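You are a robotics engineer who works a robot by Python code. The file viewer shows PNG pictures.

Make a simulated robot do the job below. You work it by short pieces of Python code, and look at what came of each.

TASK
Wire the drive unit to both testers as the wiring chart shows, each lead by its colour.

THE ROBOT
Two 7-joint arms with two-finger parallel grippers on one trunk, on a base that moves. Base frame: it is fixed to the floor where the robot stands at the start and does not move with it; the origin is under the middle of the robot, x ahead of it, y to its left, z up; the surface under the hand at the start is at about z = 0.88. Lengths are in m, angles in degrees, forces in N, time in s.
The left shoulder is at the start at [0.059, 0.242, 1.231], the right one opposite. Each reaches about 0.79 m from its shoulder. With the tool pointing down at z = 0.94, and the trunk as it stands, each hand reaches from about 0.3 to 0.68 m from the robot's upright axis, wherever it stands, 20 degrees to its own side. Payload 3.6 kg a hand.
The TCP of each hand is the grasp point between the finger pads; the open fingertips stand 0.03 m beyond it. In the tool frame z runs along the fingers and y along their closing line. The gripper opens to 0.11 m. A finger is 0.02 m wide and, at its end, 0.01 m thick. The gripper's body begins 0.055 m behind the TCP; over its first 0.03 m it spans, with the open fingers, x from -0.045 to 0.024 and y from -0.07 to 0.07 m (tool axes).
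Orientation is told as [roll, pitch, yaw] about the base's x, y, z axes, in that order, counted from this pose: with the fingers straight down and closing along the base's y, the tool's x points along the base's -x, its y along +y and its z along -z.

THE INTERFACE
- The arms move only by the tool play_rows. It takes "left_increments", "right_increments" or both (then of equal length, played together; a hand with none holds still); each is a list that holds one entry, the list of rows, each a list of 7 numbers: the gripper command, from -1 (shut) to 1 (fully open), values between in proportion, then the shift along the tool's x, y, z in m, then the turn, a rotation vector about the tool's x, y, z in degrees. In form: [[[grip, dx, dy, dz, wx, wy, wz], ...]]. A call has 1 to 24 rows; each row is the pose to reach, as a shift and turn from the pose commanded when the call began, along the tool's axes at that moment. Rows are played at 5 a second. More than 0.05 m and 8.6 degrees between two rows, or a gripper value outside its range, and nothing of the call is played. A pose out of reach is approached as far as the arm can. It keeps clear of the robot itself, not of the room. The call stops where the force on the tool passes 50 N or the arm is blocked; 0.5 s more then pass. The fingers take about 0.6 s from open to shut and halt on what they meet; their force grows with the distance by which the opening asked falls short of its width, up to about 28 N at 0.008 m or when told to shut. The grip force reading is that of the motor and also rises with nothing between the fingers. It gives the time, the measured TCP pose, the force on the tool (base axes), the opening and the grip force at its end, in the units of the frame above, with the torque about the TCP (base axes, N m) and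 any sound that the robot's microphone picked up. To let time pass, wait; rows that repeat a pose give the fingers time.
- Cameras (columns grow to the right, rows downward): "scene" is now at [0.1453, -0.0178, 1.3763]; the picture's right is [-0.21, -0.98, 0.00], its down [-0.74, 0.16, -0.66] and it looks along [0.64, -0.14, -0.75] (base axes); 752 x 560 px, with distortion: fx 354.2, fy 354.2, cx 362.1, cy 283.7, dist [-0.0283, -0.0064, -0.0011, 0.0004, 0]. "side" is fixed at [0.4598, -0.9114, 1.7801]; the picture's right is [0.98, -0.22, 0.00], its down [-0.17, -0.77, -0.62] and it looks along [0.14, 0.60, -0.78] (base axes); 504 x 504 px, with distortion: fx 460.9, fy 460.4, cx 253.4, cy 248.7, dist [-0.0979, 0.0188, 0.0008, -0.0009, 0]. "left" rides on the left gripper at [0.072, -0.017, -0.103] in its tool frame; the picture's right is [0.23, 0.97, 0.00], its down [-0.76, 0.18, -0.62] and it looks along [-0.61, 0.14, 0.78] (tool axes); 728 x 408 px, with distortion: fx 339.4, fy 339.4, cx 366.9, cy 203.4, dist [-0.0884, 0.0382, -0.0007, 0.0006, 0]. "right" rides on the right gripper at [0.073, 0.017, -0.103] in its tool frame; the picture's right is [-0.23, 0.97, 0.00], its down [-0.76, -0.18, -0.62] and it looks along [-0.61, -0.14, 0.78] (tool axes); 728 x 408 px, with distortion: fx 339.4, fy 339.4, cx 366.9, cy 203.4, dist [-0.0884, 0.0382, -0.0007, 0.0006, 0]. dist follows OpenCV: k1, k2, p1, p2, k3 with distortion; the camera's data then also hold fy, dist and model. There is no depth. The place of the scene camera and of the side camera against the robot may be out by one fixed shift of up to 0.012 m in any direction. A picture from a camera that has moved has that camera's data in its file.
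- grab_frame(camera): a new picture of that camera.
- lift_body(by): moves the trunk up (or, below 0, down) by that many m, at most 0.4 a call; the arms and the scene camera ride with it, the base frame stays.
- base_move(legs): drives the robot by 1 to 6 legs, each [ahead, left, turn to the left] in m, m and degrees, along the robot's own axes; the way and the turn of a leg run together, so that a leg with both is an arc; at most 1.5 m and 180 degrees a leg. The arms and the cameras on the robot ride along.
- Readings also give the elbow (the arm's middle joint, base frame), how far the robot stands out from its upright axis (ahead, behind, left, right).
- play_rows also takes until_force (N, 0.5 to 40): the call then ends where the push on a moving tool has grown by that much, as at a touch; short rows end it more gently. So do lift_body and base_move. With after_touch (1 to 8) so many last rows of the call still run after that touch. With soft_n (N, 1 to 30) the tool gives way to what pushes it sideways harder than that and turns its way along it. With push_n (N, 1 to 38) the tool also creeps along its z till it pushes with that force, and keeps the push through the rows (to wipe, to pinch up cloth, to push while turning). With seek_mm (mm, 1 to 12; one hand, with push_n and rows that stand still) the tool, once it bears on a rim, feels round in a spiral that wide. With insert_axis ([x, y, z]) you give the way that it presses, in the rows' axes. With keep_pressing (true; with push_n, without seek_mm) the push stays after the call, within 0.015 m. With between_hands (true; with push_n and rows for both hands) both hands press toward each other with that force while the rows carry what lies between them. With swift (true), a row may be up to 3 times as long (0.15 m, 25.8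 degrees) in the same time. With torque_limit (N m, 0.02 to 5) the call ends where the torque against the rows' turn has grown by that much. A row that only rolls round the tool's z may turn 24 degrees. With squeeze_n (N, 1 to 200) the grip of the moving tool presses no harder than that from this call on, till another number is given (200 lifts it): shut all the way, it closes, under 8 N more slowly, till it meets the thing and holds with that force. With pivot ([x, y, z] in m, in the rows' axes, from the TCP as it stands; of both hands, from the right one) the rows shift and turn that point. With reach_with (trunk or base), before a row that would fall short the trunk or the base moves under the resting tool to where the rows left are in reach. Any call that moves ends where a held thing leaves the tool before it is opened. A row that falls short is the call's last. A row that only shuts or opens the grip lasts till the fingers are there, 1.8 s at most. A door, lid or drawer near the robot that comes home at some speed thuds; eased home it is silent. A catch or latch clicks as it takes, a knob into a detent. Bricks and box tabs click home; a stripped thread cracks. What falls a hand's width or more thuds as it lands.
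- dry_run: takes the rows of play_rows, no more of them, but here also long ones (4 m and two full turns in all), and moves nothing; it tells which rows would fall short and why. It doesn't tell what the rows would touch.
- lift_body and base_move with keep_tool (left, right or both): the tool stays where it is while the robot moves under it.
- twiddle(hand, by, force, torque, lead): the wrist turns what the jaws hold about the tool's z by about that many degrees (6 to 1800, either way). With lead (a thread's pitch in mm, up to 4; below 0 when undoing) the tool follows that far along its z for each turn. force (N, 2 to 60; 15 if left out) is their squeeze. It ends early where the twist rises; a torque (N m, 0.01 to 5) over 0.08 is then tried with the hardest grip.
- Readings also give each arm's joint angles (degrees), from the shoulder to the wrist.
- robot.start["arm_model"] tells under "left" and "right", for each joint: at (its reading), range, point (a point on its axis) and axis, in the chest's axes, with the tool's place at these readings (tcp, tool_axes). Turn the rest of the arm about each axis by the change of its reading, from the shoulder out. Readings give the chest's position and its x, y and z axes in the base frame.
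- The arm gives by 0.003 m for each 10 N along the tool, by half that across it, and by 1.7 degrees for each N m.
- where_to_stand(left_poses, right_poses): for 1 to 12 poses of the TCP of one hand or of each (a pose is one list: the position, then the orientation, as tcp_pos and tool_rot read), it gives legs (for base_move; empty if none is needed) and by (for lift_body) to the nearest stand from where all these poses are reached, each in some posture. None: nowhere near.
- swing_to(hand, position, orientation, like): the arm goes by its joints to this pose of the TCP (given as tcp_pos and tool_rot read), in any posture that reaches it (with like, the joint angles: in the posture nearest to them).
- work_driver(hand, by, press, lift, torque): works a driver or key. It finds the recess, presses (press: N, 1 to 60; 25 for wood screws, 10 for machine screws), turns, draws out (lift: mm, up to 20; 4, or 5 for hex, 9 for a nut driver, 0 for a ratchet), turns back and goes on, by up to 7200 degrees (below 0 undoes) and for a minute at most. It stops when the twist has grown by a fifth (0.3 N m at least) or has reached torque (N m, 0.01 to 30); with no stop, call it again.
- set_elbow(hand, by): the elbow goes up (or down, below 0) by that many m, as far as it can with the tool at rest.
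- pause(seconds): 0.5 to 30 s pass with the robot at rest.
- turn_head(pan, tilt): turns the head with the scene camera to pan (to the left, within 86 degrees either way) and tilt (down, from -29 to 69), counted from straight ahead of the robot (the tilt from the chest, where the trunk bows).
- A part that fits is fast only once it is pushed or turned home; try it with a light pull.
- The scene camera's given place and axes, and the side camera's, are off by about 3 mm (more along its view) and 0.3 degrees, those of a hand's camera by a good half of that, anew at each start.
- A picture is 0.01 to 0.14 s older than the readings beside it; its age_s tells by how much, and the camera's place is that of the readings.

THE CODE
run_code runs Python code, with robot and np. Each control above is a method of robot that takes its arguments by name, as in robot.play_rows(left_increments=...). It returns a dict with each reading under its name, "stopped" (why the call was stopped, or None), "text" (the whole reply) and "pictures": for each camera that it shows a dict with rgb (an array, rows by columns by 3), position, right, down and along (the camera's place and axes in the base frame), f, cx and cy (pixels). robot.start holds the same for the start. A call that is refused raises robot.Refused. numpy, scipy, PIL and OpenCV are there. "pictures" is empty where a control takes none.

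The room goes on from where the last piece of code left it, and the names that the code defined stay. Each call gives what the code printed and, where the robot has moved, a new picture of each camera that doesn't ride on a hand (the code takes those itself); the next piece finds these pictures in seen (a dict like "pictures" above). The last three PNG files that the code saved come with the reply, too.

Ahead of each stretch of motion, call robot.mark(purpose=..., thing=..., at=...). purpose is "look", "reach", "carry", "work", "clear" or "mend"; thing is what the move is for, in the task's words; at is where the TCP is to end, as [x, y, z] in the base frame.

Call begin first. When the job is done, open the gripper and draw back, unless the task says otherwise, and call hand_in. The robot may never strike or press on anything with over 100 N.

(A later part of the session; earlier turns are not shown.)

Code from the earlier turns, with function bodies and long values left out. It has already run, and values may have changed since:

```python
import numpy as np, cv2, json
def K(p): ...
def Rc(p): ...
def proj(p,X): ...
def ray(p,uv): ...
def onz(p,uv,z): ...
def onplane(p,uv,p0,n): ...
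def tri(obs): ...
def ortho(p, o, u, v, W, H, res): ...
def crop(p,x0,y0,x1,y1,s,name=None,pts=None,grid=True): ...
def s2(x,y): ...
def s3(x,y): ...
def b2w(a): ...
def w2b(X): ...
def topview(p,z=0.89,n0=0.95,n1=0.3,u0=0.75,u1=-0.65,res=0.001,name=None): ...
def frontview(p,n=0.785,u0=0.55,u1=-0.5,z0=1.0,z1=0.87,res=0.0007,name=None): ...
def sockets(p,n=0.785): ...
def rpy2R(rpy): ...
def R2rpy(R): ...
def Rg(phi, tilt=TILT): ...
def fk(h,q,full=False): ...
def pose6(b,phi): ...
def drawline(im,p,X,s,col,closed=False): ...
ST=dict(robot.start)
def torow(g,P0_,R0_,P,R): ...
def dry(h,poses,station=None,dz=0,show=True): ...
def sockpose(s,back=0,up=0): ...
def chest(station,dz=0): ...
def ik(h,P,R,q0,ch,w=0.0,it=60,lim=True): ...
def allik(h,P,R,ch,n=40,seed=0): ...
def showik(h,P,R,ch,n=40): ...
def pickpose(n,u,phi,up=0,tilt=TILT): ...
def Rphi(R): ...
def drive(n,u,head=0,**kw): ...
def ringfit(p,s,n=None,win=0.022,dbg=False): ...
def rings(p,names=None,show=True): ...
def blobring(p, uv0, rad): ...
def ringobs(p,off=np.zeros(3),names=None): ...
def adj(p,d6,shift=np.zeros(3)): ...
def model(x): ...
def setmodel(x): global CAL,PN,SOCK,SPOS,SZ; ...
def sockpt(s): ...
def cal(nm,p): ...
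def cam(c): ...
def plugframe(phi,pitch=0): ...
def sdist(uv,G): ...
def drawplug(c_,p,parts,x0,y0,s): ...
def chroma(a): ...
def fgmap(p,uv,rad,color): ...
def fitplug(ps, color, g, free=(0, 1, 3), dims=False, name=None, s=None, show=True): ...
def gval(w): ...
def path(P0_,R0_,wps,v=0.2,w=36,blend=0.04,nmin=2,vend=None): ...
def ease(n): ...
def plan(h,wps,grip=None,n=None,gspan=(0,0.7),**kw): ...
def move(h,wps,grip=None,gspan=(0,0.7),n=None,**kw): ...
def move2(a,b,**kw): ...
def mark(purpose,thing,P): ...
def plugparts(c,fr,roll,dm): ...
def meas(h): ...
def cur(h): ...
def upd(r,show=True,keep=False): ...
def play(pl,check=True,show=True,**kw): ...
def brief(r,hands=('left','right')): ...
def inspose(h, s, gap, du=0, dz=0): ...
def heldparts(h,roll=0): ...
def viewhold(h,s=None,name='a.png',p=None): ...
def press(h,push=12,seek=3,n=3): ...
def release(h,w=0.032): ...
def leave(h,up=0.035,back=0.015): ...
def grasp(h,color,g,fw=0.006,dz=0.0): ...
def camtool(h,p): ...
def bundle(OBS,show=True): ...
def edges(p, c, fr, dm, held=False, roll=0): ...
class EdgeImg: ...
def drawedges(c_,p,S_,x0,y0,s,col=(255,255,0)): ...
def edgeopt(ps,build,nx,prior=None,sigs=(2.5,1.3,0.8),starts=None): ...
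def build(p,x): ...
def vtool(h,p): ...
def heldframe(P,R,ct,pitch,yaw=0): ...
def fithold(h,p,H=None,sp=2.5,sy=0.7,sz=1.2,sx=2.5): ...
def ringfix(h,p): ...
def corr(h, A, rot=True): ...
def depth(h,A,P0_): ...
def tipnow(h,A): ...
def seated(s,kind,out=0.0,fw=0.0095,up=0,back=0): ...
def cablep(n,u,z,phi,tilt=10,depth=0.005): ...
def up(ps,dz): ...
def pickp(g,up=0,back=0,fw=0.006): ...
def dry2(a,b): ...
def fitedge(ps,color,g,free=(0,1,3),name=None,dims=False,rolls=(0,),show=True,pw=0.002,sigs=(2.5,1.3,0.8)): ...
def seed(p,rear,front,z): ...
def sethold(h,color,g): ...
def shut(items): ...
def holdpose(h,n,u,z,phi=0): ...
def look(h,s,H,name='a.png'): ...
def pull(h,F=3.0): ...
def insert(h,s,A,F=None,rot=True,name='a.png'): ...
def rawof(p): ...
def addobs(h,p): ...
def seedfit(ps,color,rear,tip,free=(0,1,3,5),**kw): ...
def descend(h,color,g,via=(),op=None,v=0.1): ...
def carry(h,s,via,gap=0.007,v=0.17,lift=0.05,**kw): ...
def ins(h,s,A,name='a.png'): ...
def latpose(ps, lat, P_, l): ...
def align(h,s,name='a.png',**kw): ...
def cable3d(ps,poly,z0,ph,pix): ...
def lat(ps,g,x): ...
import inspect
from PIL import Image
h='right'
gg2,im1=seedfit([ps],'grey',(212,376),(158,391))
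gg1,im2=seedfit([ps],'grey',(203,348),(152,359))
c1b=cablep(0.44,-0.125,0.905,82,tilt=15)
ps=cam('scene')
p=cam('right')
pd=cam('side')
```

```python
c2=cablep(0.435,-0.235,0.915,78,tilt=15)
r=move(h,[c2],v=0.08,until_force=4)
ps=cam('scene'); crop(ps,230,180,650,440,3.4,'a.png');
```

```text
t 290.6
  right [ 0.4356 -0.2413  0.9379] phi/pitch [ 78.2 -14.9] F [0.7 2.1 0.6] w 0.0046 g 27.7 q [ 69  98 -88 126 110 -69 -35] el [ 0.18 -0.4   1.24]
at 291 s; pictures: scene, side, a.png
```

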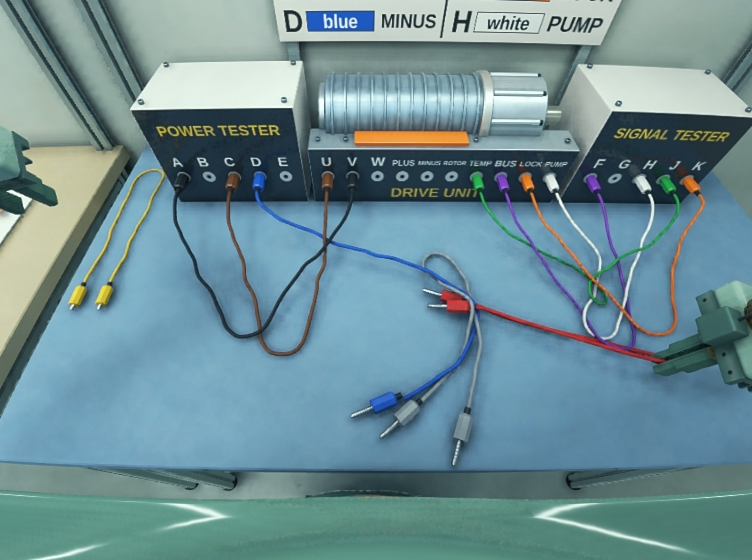

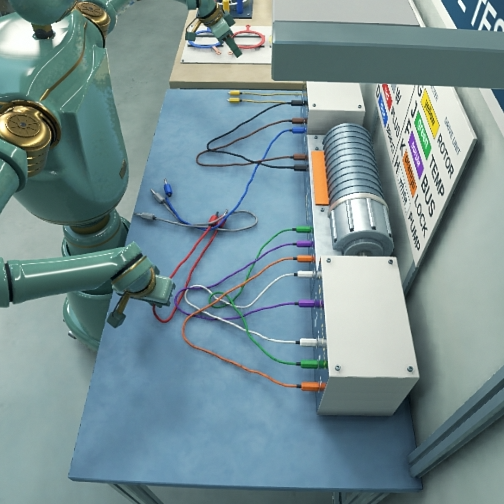

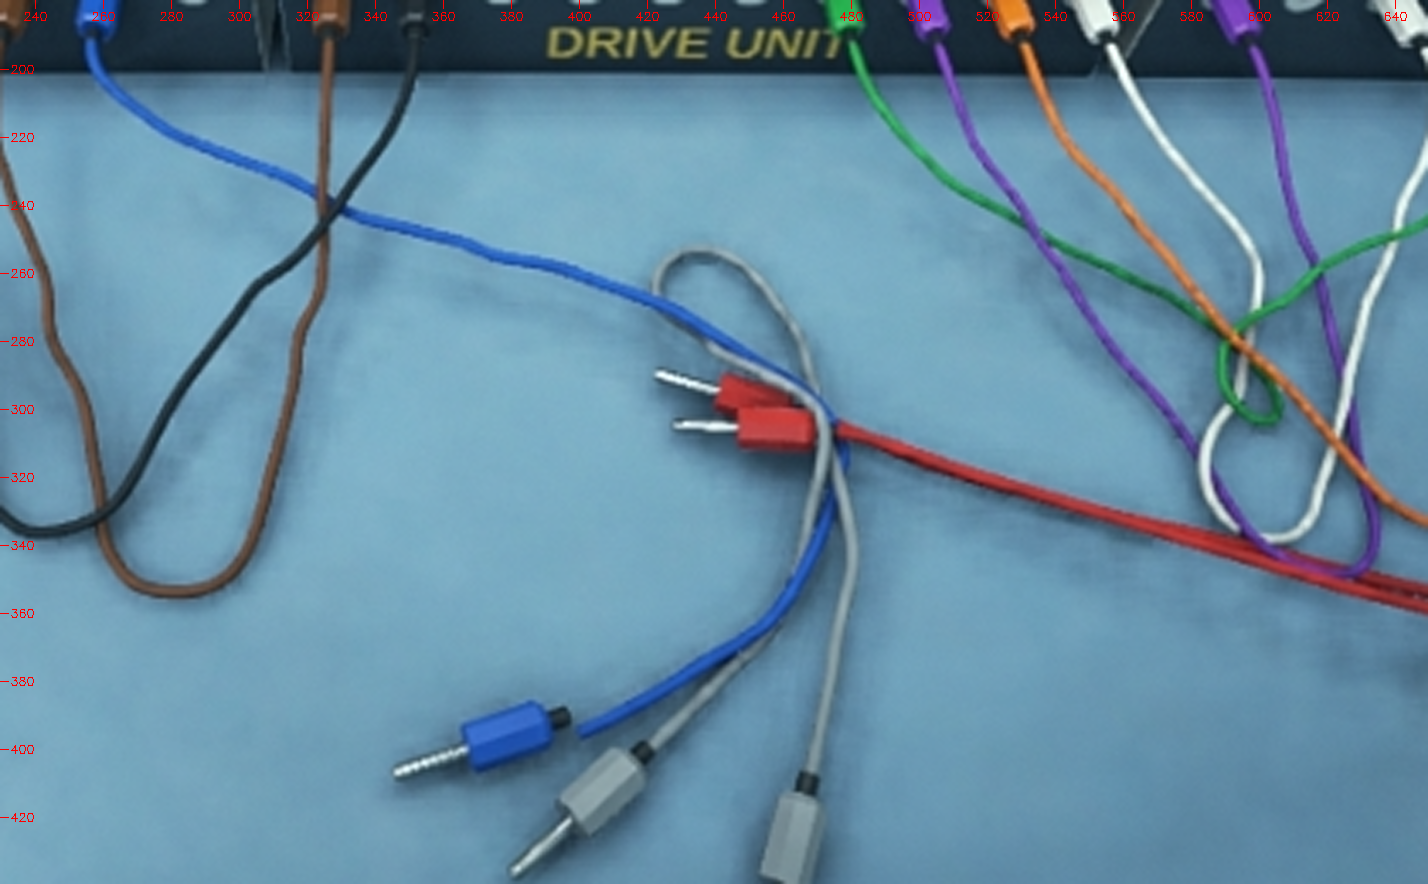

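```python
import time; time.sleep(1.0)
ps=cam('scene'); pd=cam('side'); crop(ps,330,240,530,480,5,'a.png'); crop(pd,120,160,280,270,9,'b.png')
p=cam('right'); crop(p,0,0,728,408,2,'c.png');
```

```text
at 291 s; pictures: a.png, b.png, c.png
```

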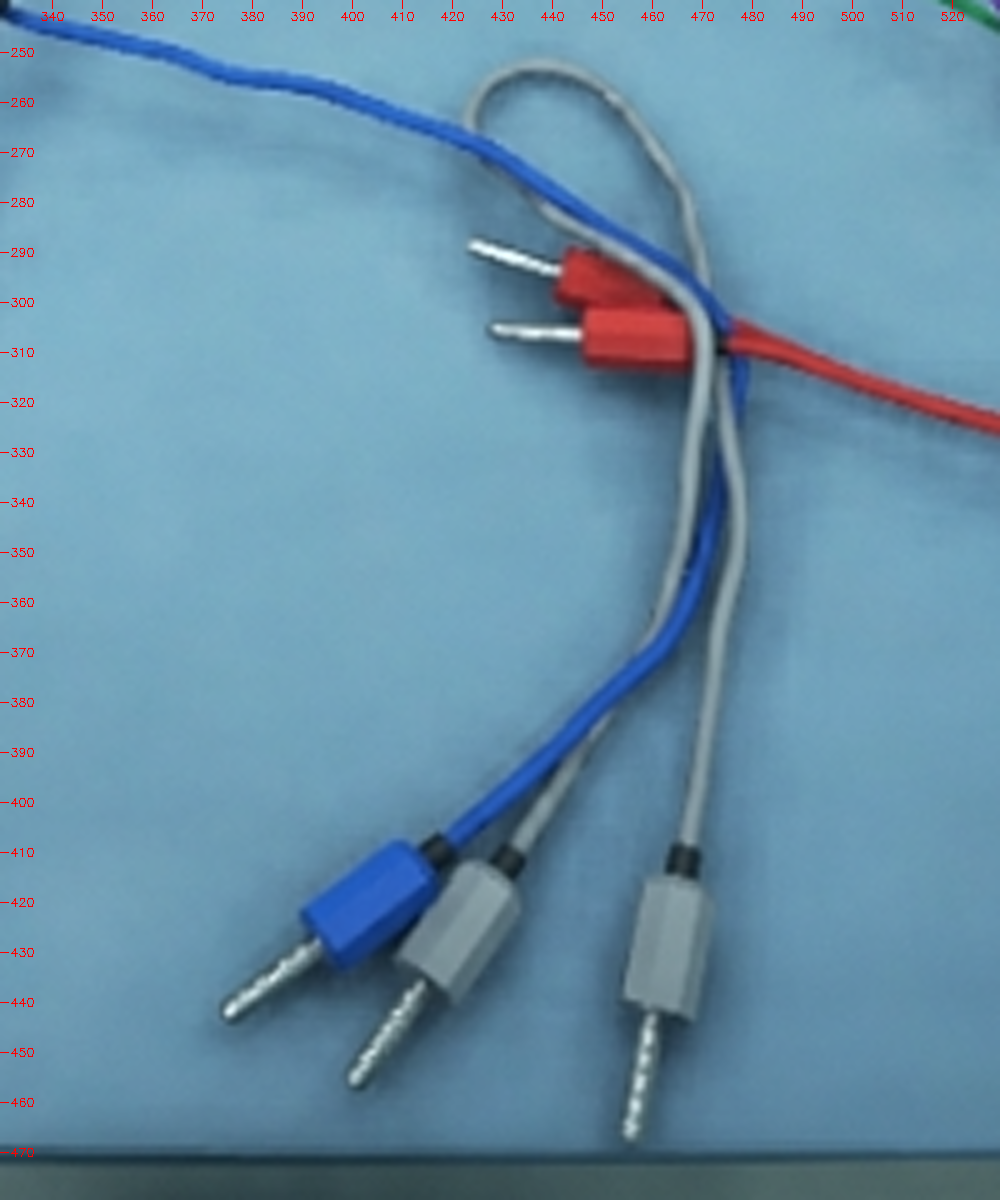

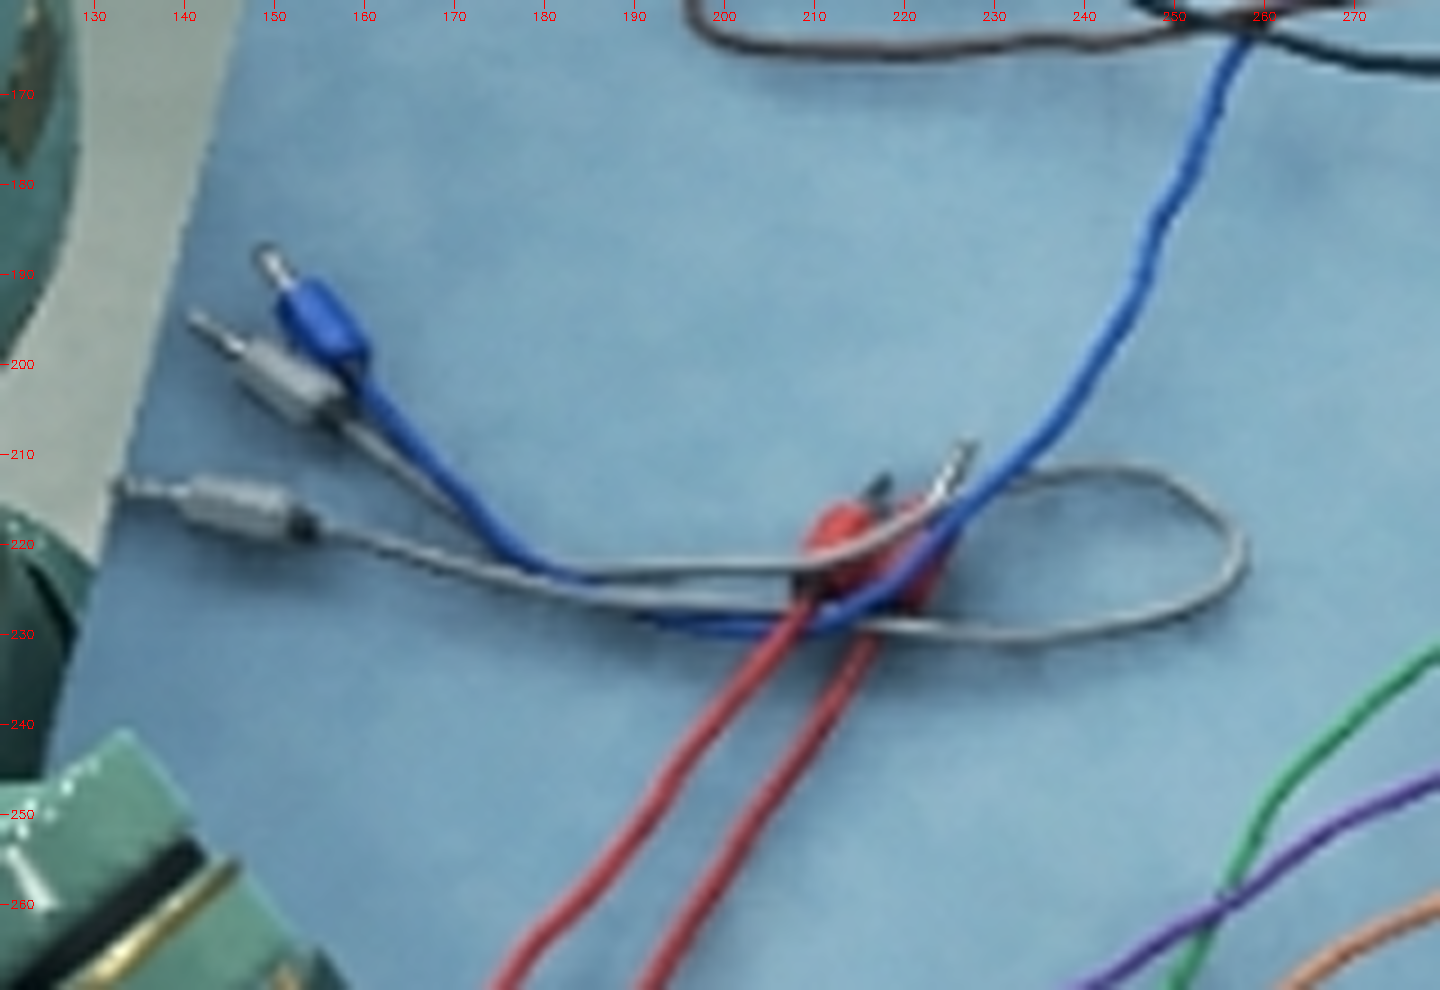

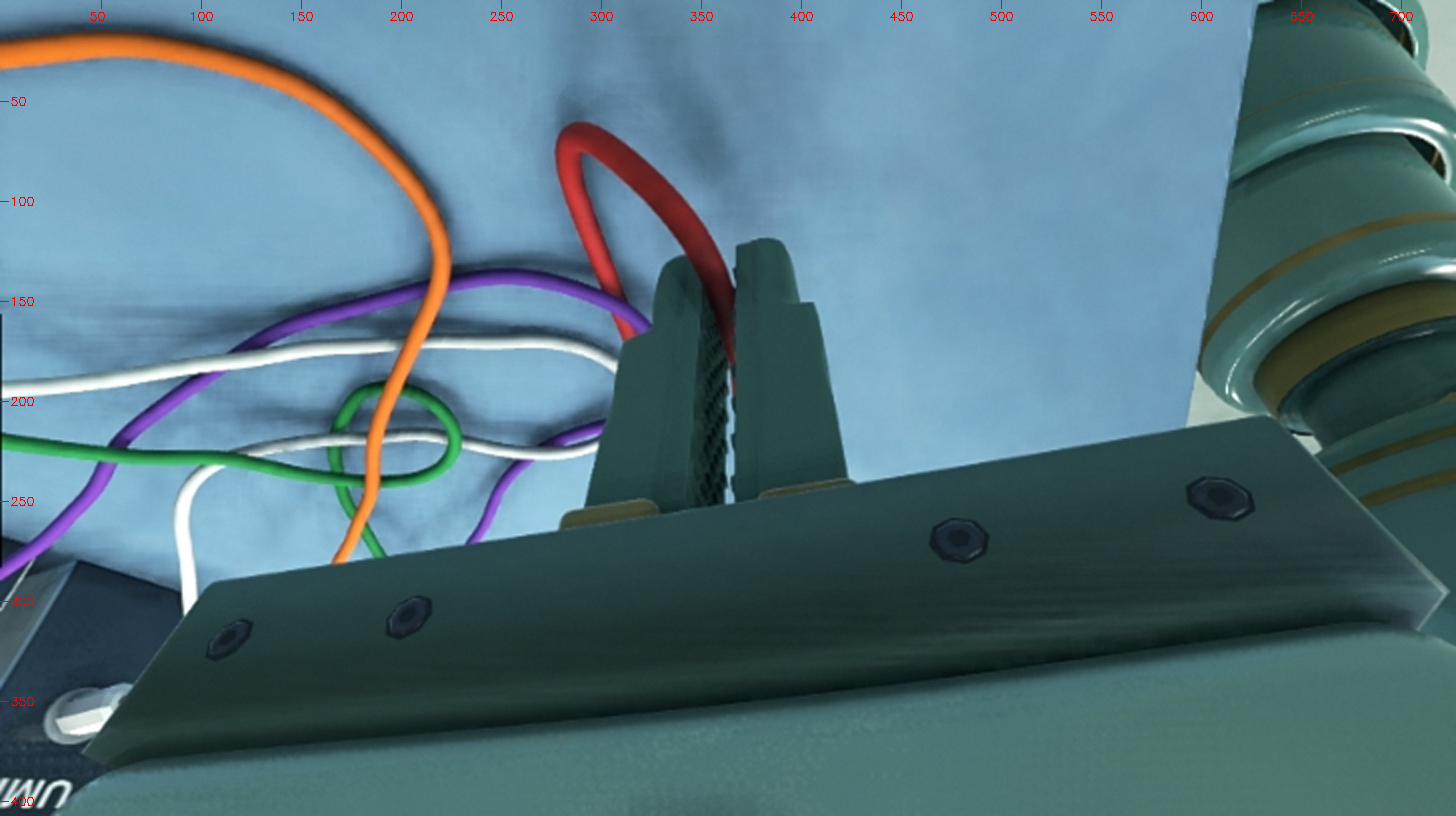

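```python
c3=cablep(0.442,-0.285,0.94,76,tilt=15)
r=move(h,[c3],v=0.08,until_force=4)
time.sleep(0.6)
ps=cam('scene'); crop(ps,330,220,670,480,4,'a.png'); pd=cam('side'); crop(pd,110,160,290,350,6,'b.png');
```

```text
t 293.8
  right [ 0.4428 -0.2911  0.9635] phi/pitch [ 76.1 -14.8] F [-0.6  1.  -0.7] w 0.0046 g 28.1 q [ 70 102 -84 119 120 -74 -43] el [ 0.16 -0.4   1.24]
at 294 s; pictures: scene, side, a.png, b.png
```

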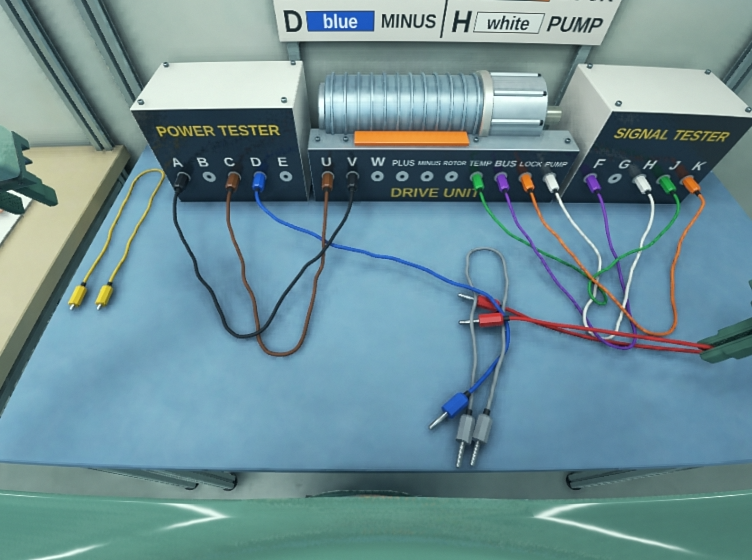

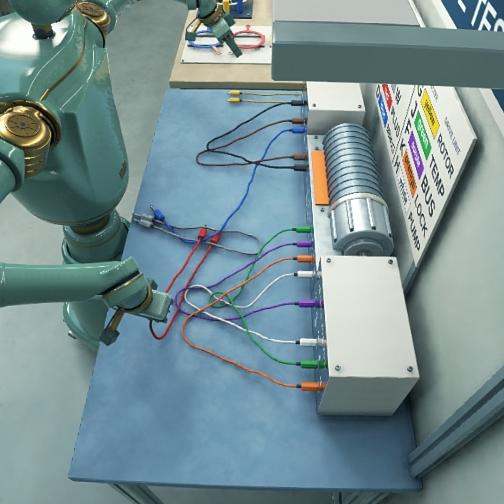

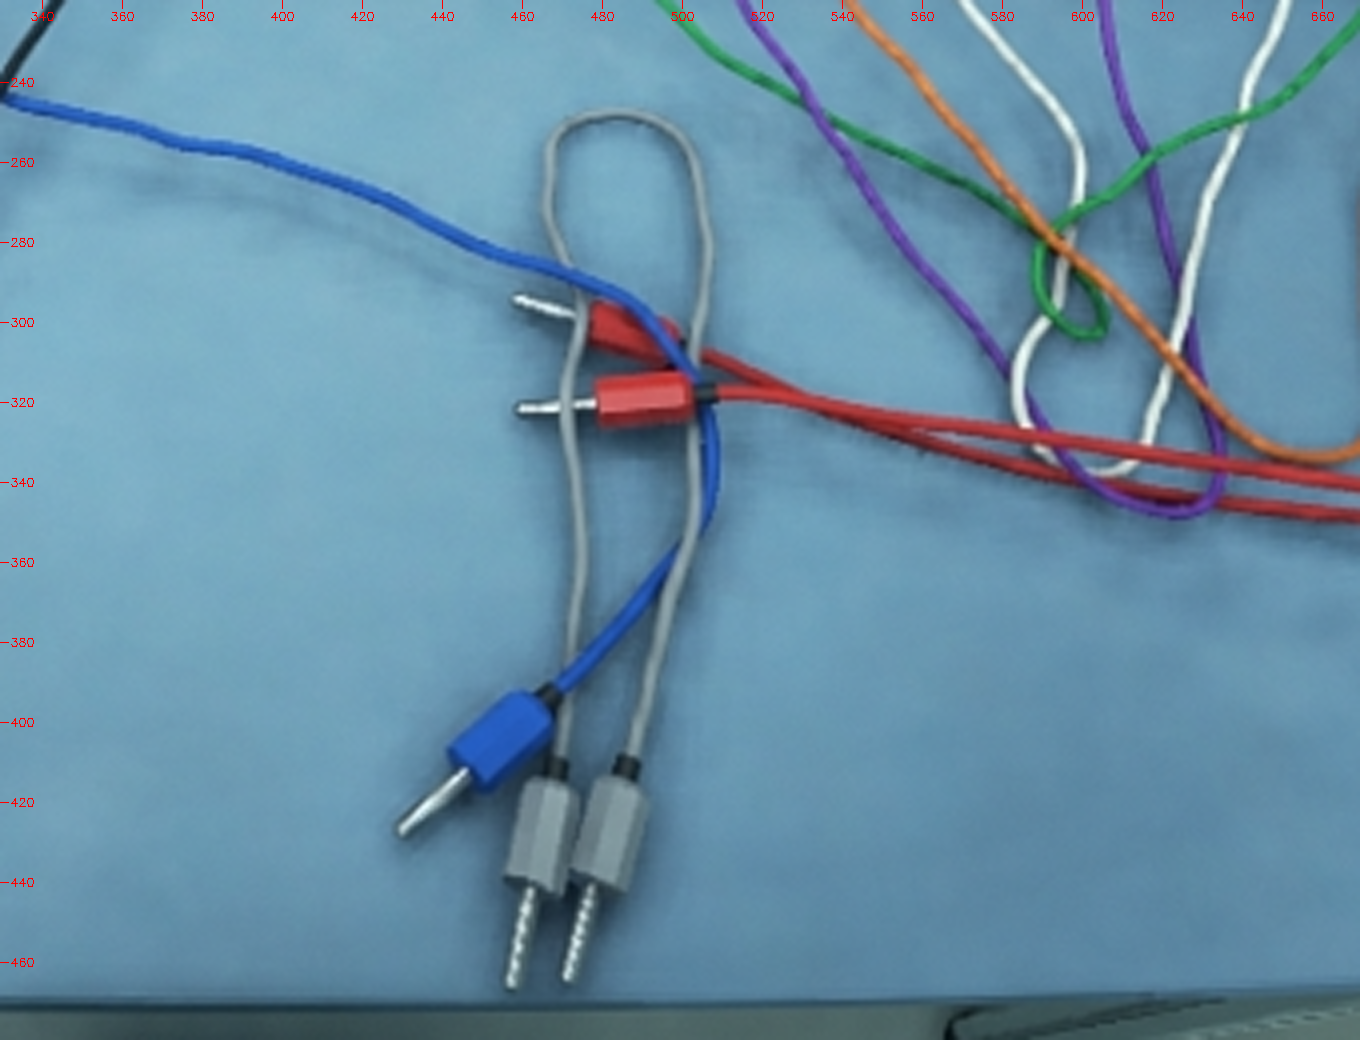

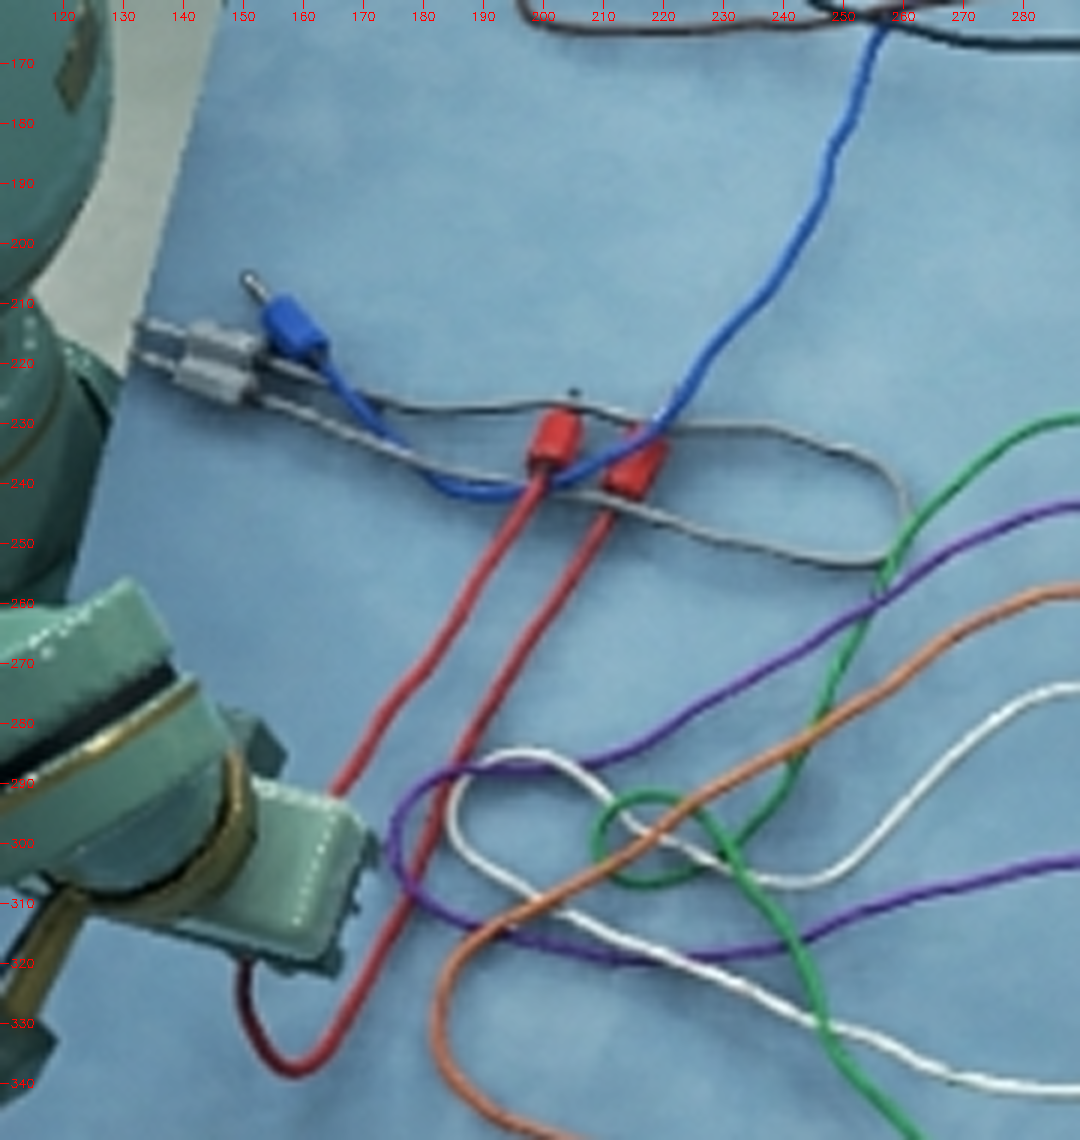

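```python
c4=cablep(0.44,-0.335,0.96,76,tilt=15)
r=move(h,[c4],v=0.06)
time.sleep(0.6)
ps=cam('scene'); crop(ps,330,220,670,480,4,'a.png'); pd=cam('side'); crop(pd,110,160,290,350,6,'b.png');
```

```text
t 295.2
  right [ 0.4383 -0.3395  0.9829] phi/pitch [ 76.1 -15.2] F [-0.7  0.7 -0.5] w 0.0046 g 27.9 q [ 76 104 -86 111 127 -81 -50] el [ 0.15 -0.39  1.25]
at 295 s; pictures: scene, side, a.png, b.png
```

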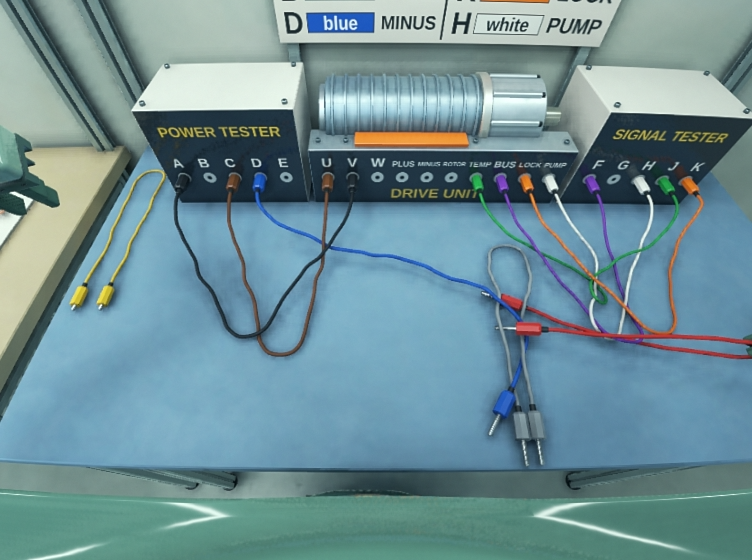

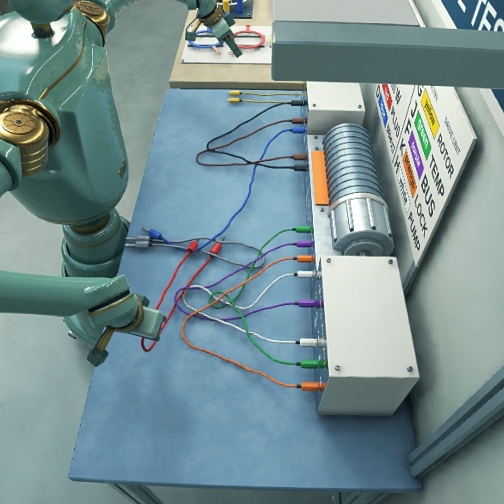

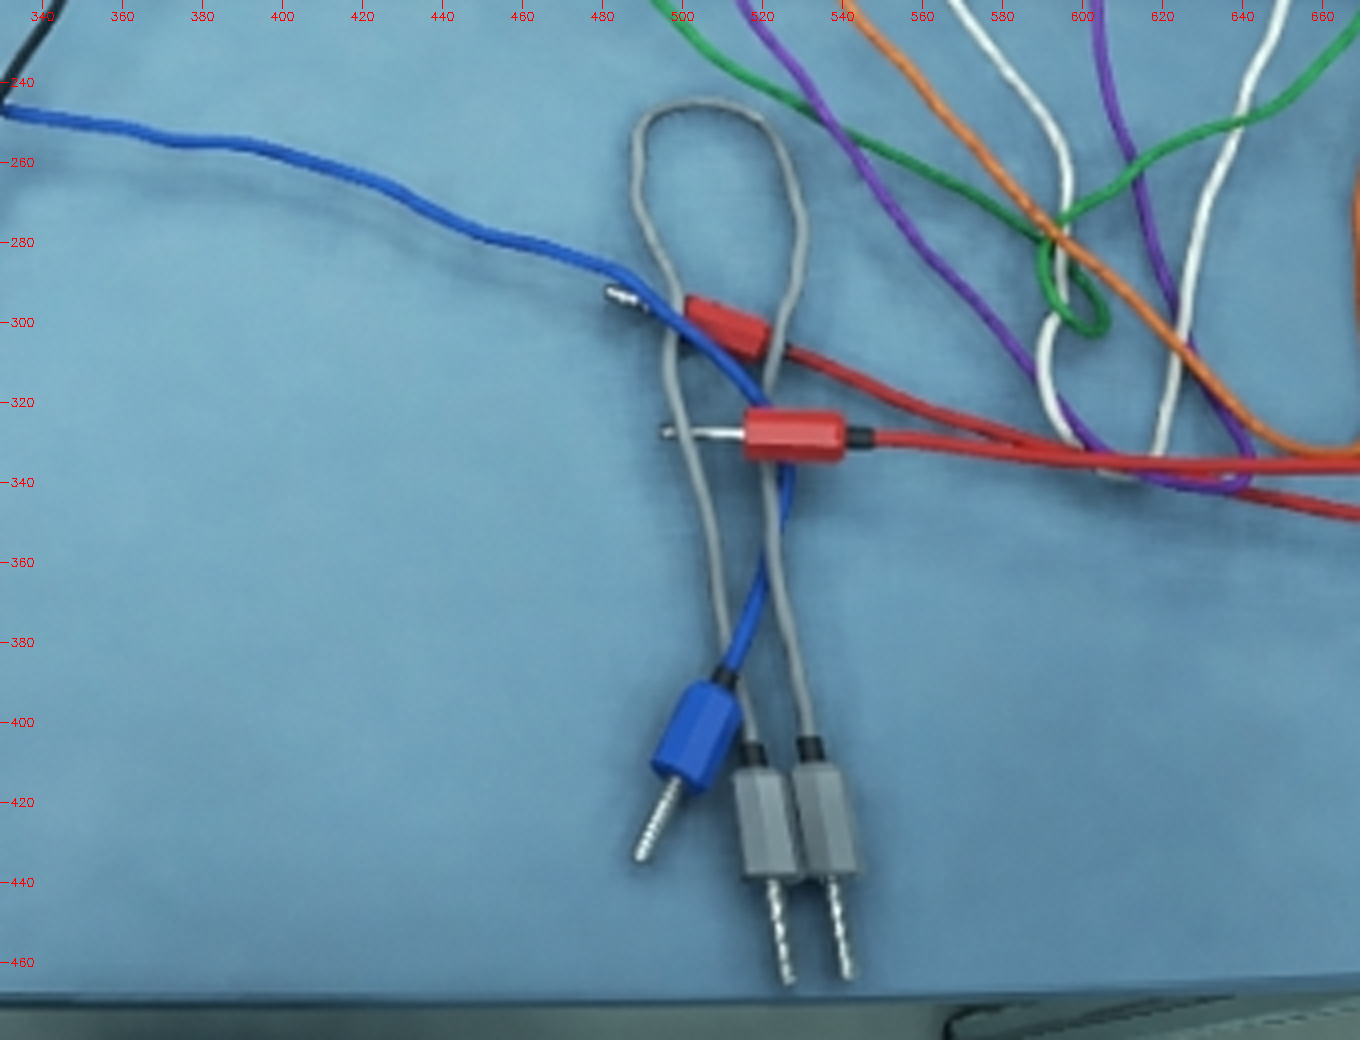

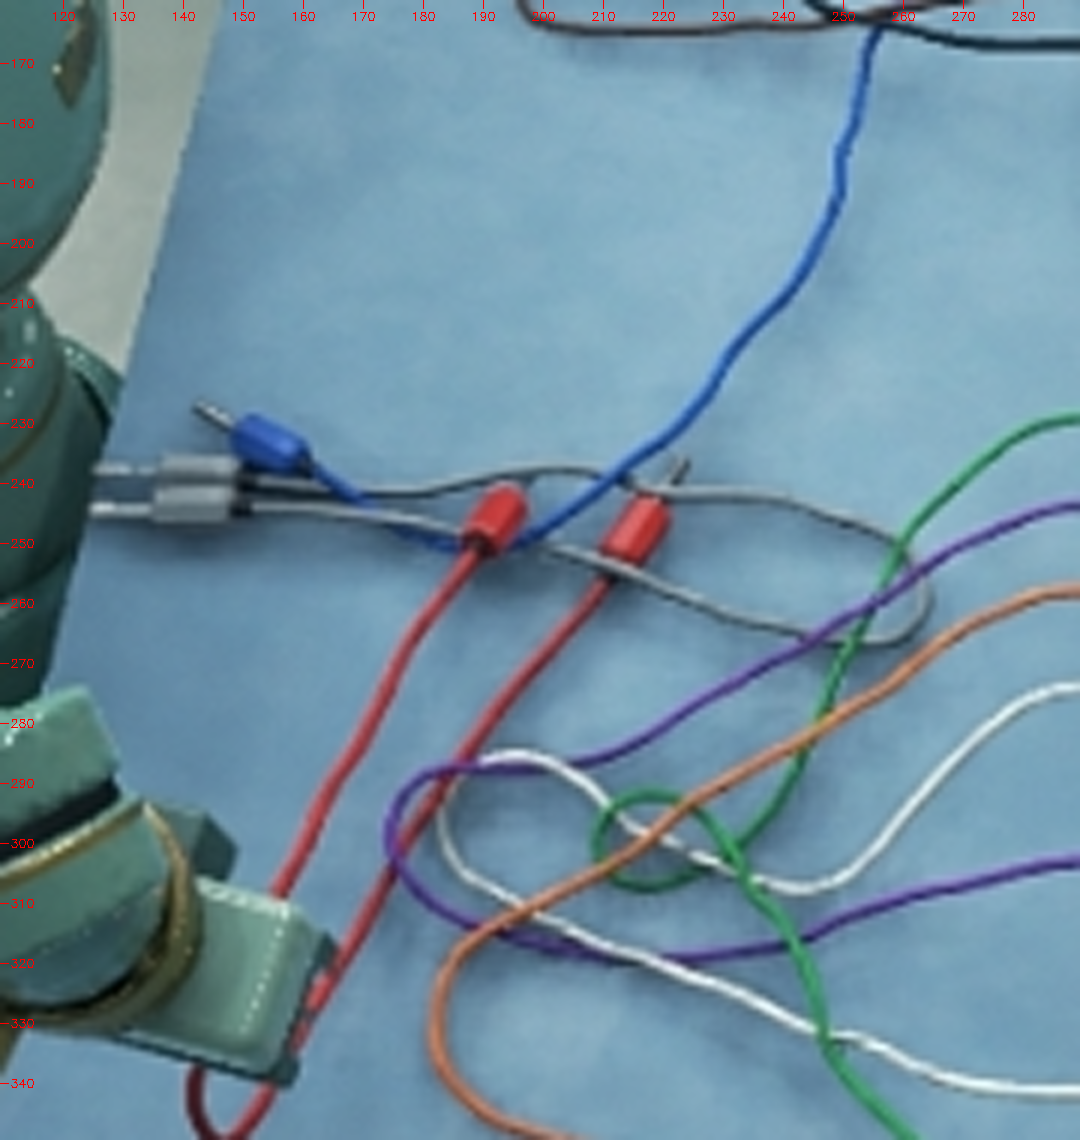

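```python
gg2,im1=seedfit([ps],'grey',(532,404),(542,464))
gg1,im2=seedfit([ps],'grey',(518,406),(527,465))
gb1,im3=seedfit([ps],'blue',(511,387),(489,434))
Image.fromarray(np.hstack([im1,im2,im3])).save('a.png')
for g in (gg2,gb1):
    g=g.copy(); g[3]%=360
    dry('right',[(b2w([0.43,-0.2,1.03]),Rg(125)),pickp(g,0.06,0.03),pickp(g,0,0.04),pickp(g),pickp(g,0.08),(b2w([0.48,0.05,1.05]),Rg(90)),seated('W','pow',out=0.06)])
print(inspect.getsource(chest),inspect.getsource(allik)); print(ST.keys()); print(ST['stands out ahead, behind, left, right'] if 'stands out ahead, behind, left, right' in ST else '')
```

```text
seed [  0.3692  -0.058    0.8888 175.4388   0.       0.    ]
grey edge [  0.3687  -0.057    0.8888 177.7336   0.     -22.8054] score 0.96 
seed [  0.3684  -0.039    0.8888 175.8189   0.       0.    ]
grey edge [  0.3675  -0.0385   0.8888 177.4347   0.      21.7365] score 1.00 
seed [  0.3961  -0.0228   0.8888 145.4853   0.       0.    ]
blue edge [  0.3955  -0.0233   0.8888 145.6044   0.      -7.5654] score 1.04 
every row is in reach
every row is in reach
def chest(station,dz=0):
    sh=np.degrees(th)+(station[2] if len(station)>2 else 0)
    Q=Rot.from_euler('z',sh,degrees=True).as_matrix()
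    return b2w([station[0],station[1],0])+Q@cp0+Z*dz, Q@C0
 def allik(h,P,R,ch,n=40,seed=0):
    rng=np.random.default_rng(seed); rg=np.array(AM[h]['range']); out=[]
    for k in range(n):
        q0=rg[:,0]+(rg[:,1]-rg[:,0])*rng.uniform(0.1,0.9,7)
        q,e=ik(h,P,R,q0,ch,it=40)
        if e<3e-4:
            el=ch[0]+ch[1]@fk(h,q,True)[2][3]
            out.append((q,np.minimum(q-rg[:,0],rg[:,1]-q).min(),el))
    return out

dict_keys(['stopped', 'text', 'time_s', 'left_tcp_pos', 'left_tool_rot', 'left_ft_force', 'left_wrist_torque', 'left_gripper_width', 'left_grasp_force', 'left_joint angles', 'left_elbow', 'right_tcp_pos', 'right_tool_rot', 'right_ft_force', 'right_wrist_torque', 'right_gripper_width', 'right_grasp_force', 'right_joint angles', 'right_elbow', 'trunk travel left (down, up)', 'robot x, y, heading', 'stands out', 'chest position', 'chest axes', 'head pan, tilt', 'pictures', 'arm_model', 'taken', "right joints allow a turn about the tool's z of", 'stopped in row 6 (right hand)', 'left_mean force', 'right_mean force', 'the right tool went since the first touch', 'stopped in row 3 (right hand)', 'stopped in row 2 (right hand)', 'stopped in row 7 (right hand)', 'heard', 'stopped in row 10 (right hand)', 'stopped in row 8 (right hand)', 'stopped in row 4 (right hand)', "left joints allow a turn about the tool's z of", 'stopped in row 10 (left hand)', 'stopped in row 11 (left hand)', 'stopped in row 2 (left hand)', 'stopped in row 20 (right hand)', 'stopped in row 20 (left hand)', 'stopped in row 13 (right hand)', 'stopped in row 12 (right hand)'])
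at 295 s; pictures: scene, side, a.png
```

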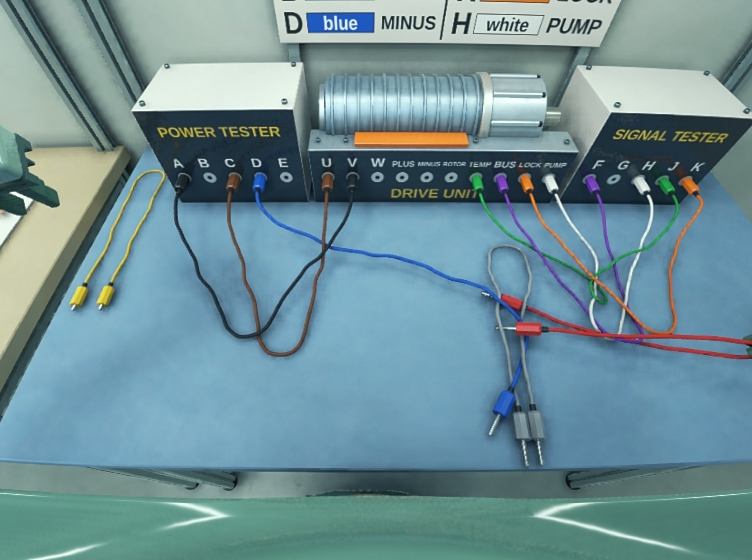

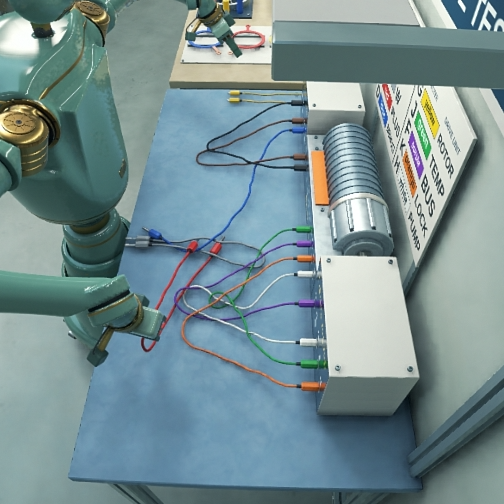

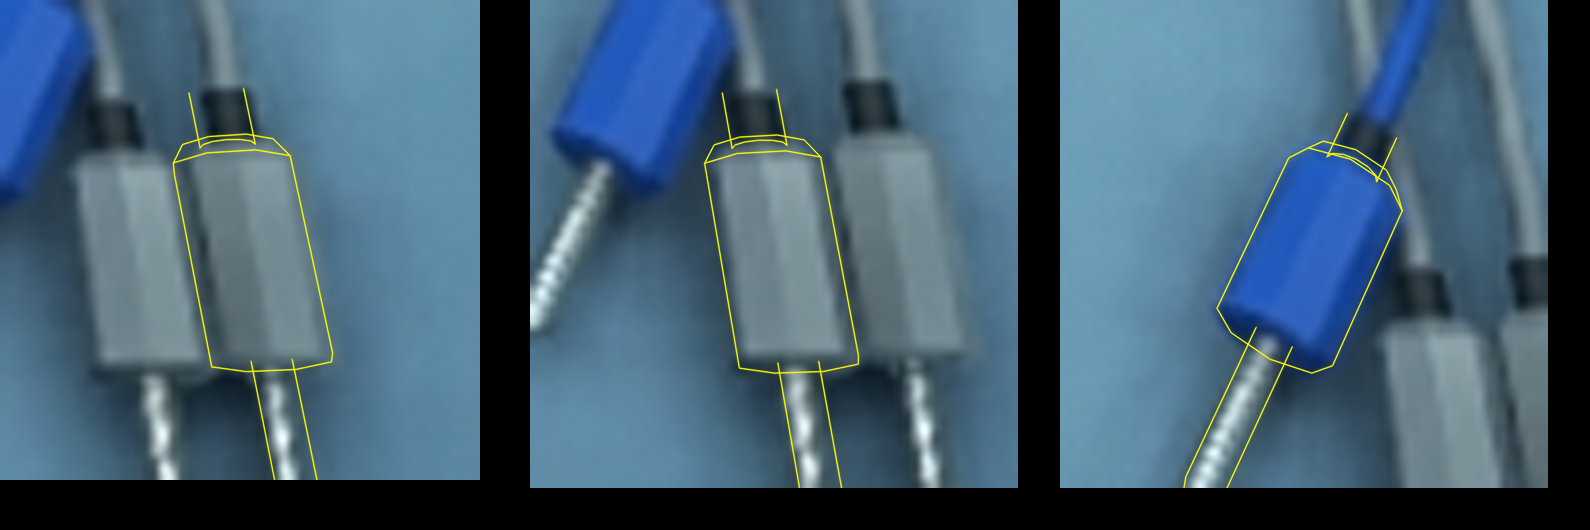

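```python
c5=cablep(0.395,-0.378,0.897,76,tilt=15)
mark('carry','red lead, laid down clear of the tangle',c5[0])
r=move(h,[cablep(0.425,-0.368,0.945,76,tilt=15),c5],v=0.1,blend=0.02)
time.sleep(0.6)
ps=cam('scene'); crop(ps,400,220,752,480,4,'a.png'); pd=cam('side'); crop(pd,100,190,290,380,6,'b.png');
```

```text
t 297.1
  right [ 0.3932 -0.3844  0.9213] phi/pitch [ 76.1 -15.2] F [-0.   0.1  0.3] w 0.0047 g 27.7 q [ 73 107 -97 104 125 -68 -69] el [ 0.13 -0.39  1.25]
at 297 s; pictures: scene, side, a.png, b.png
```

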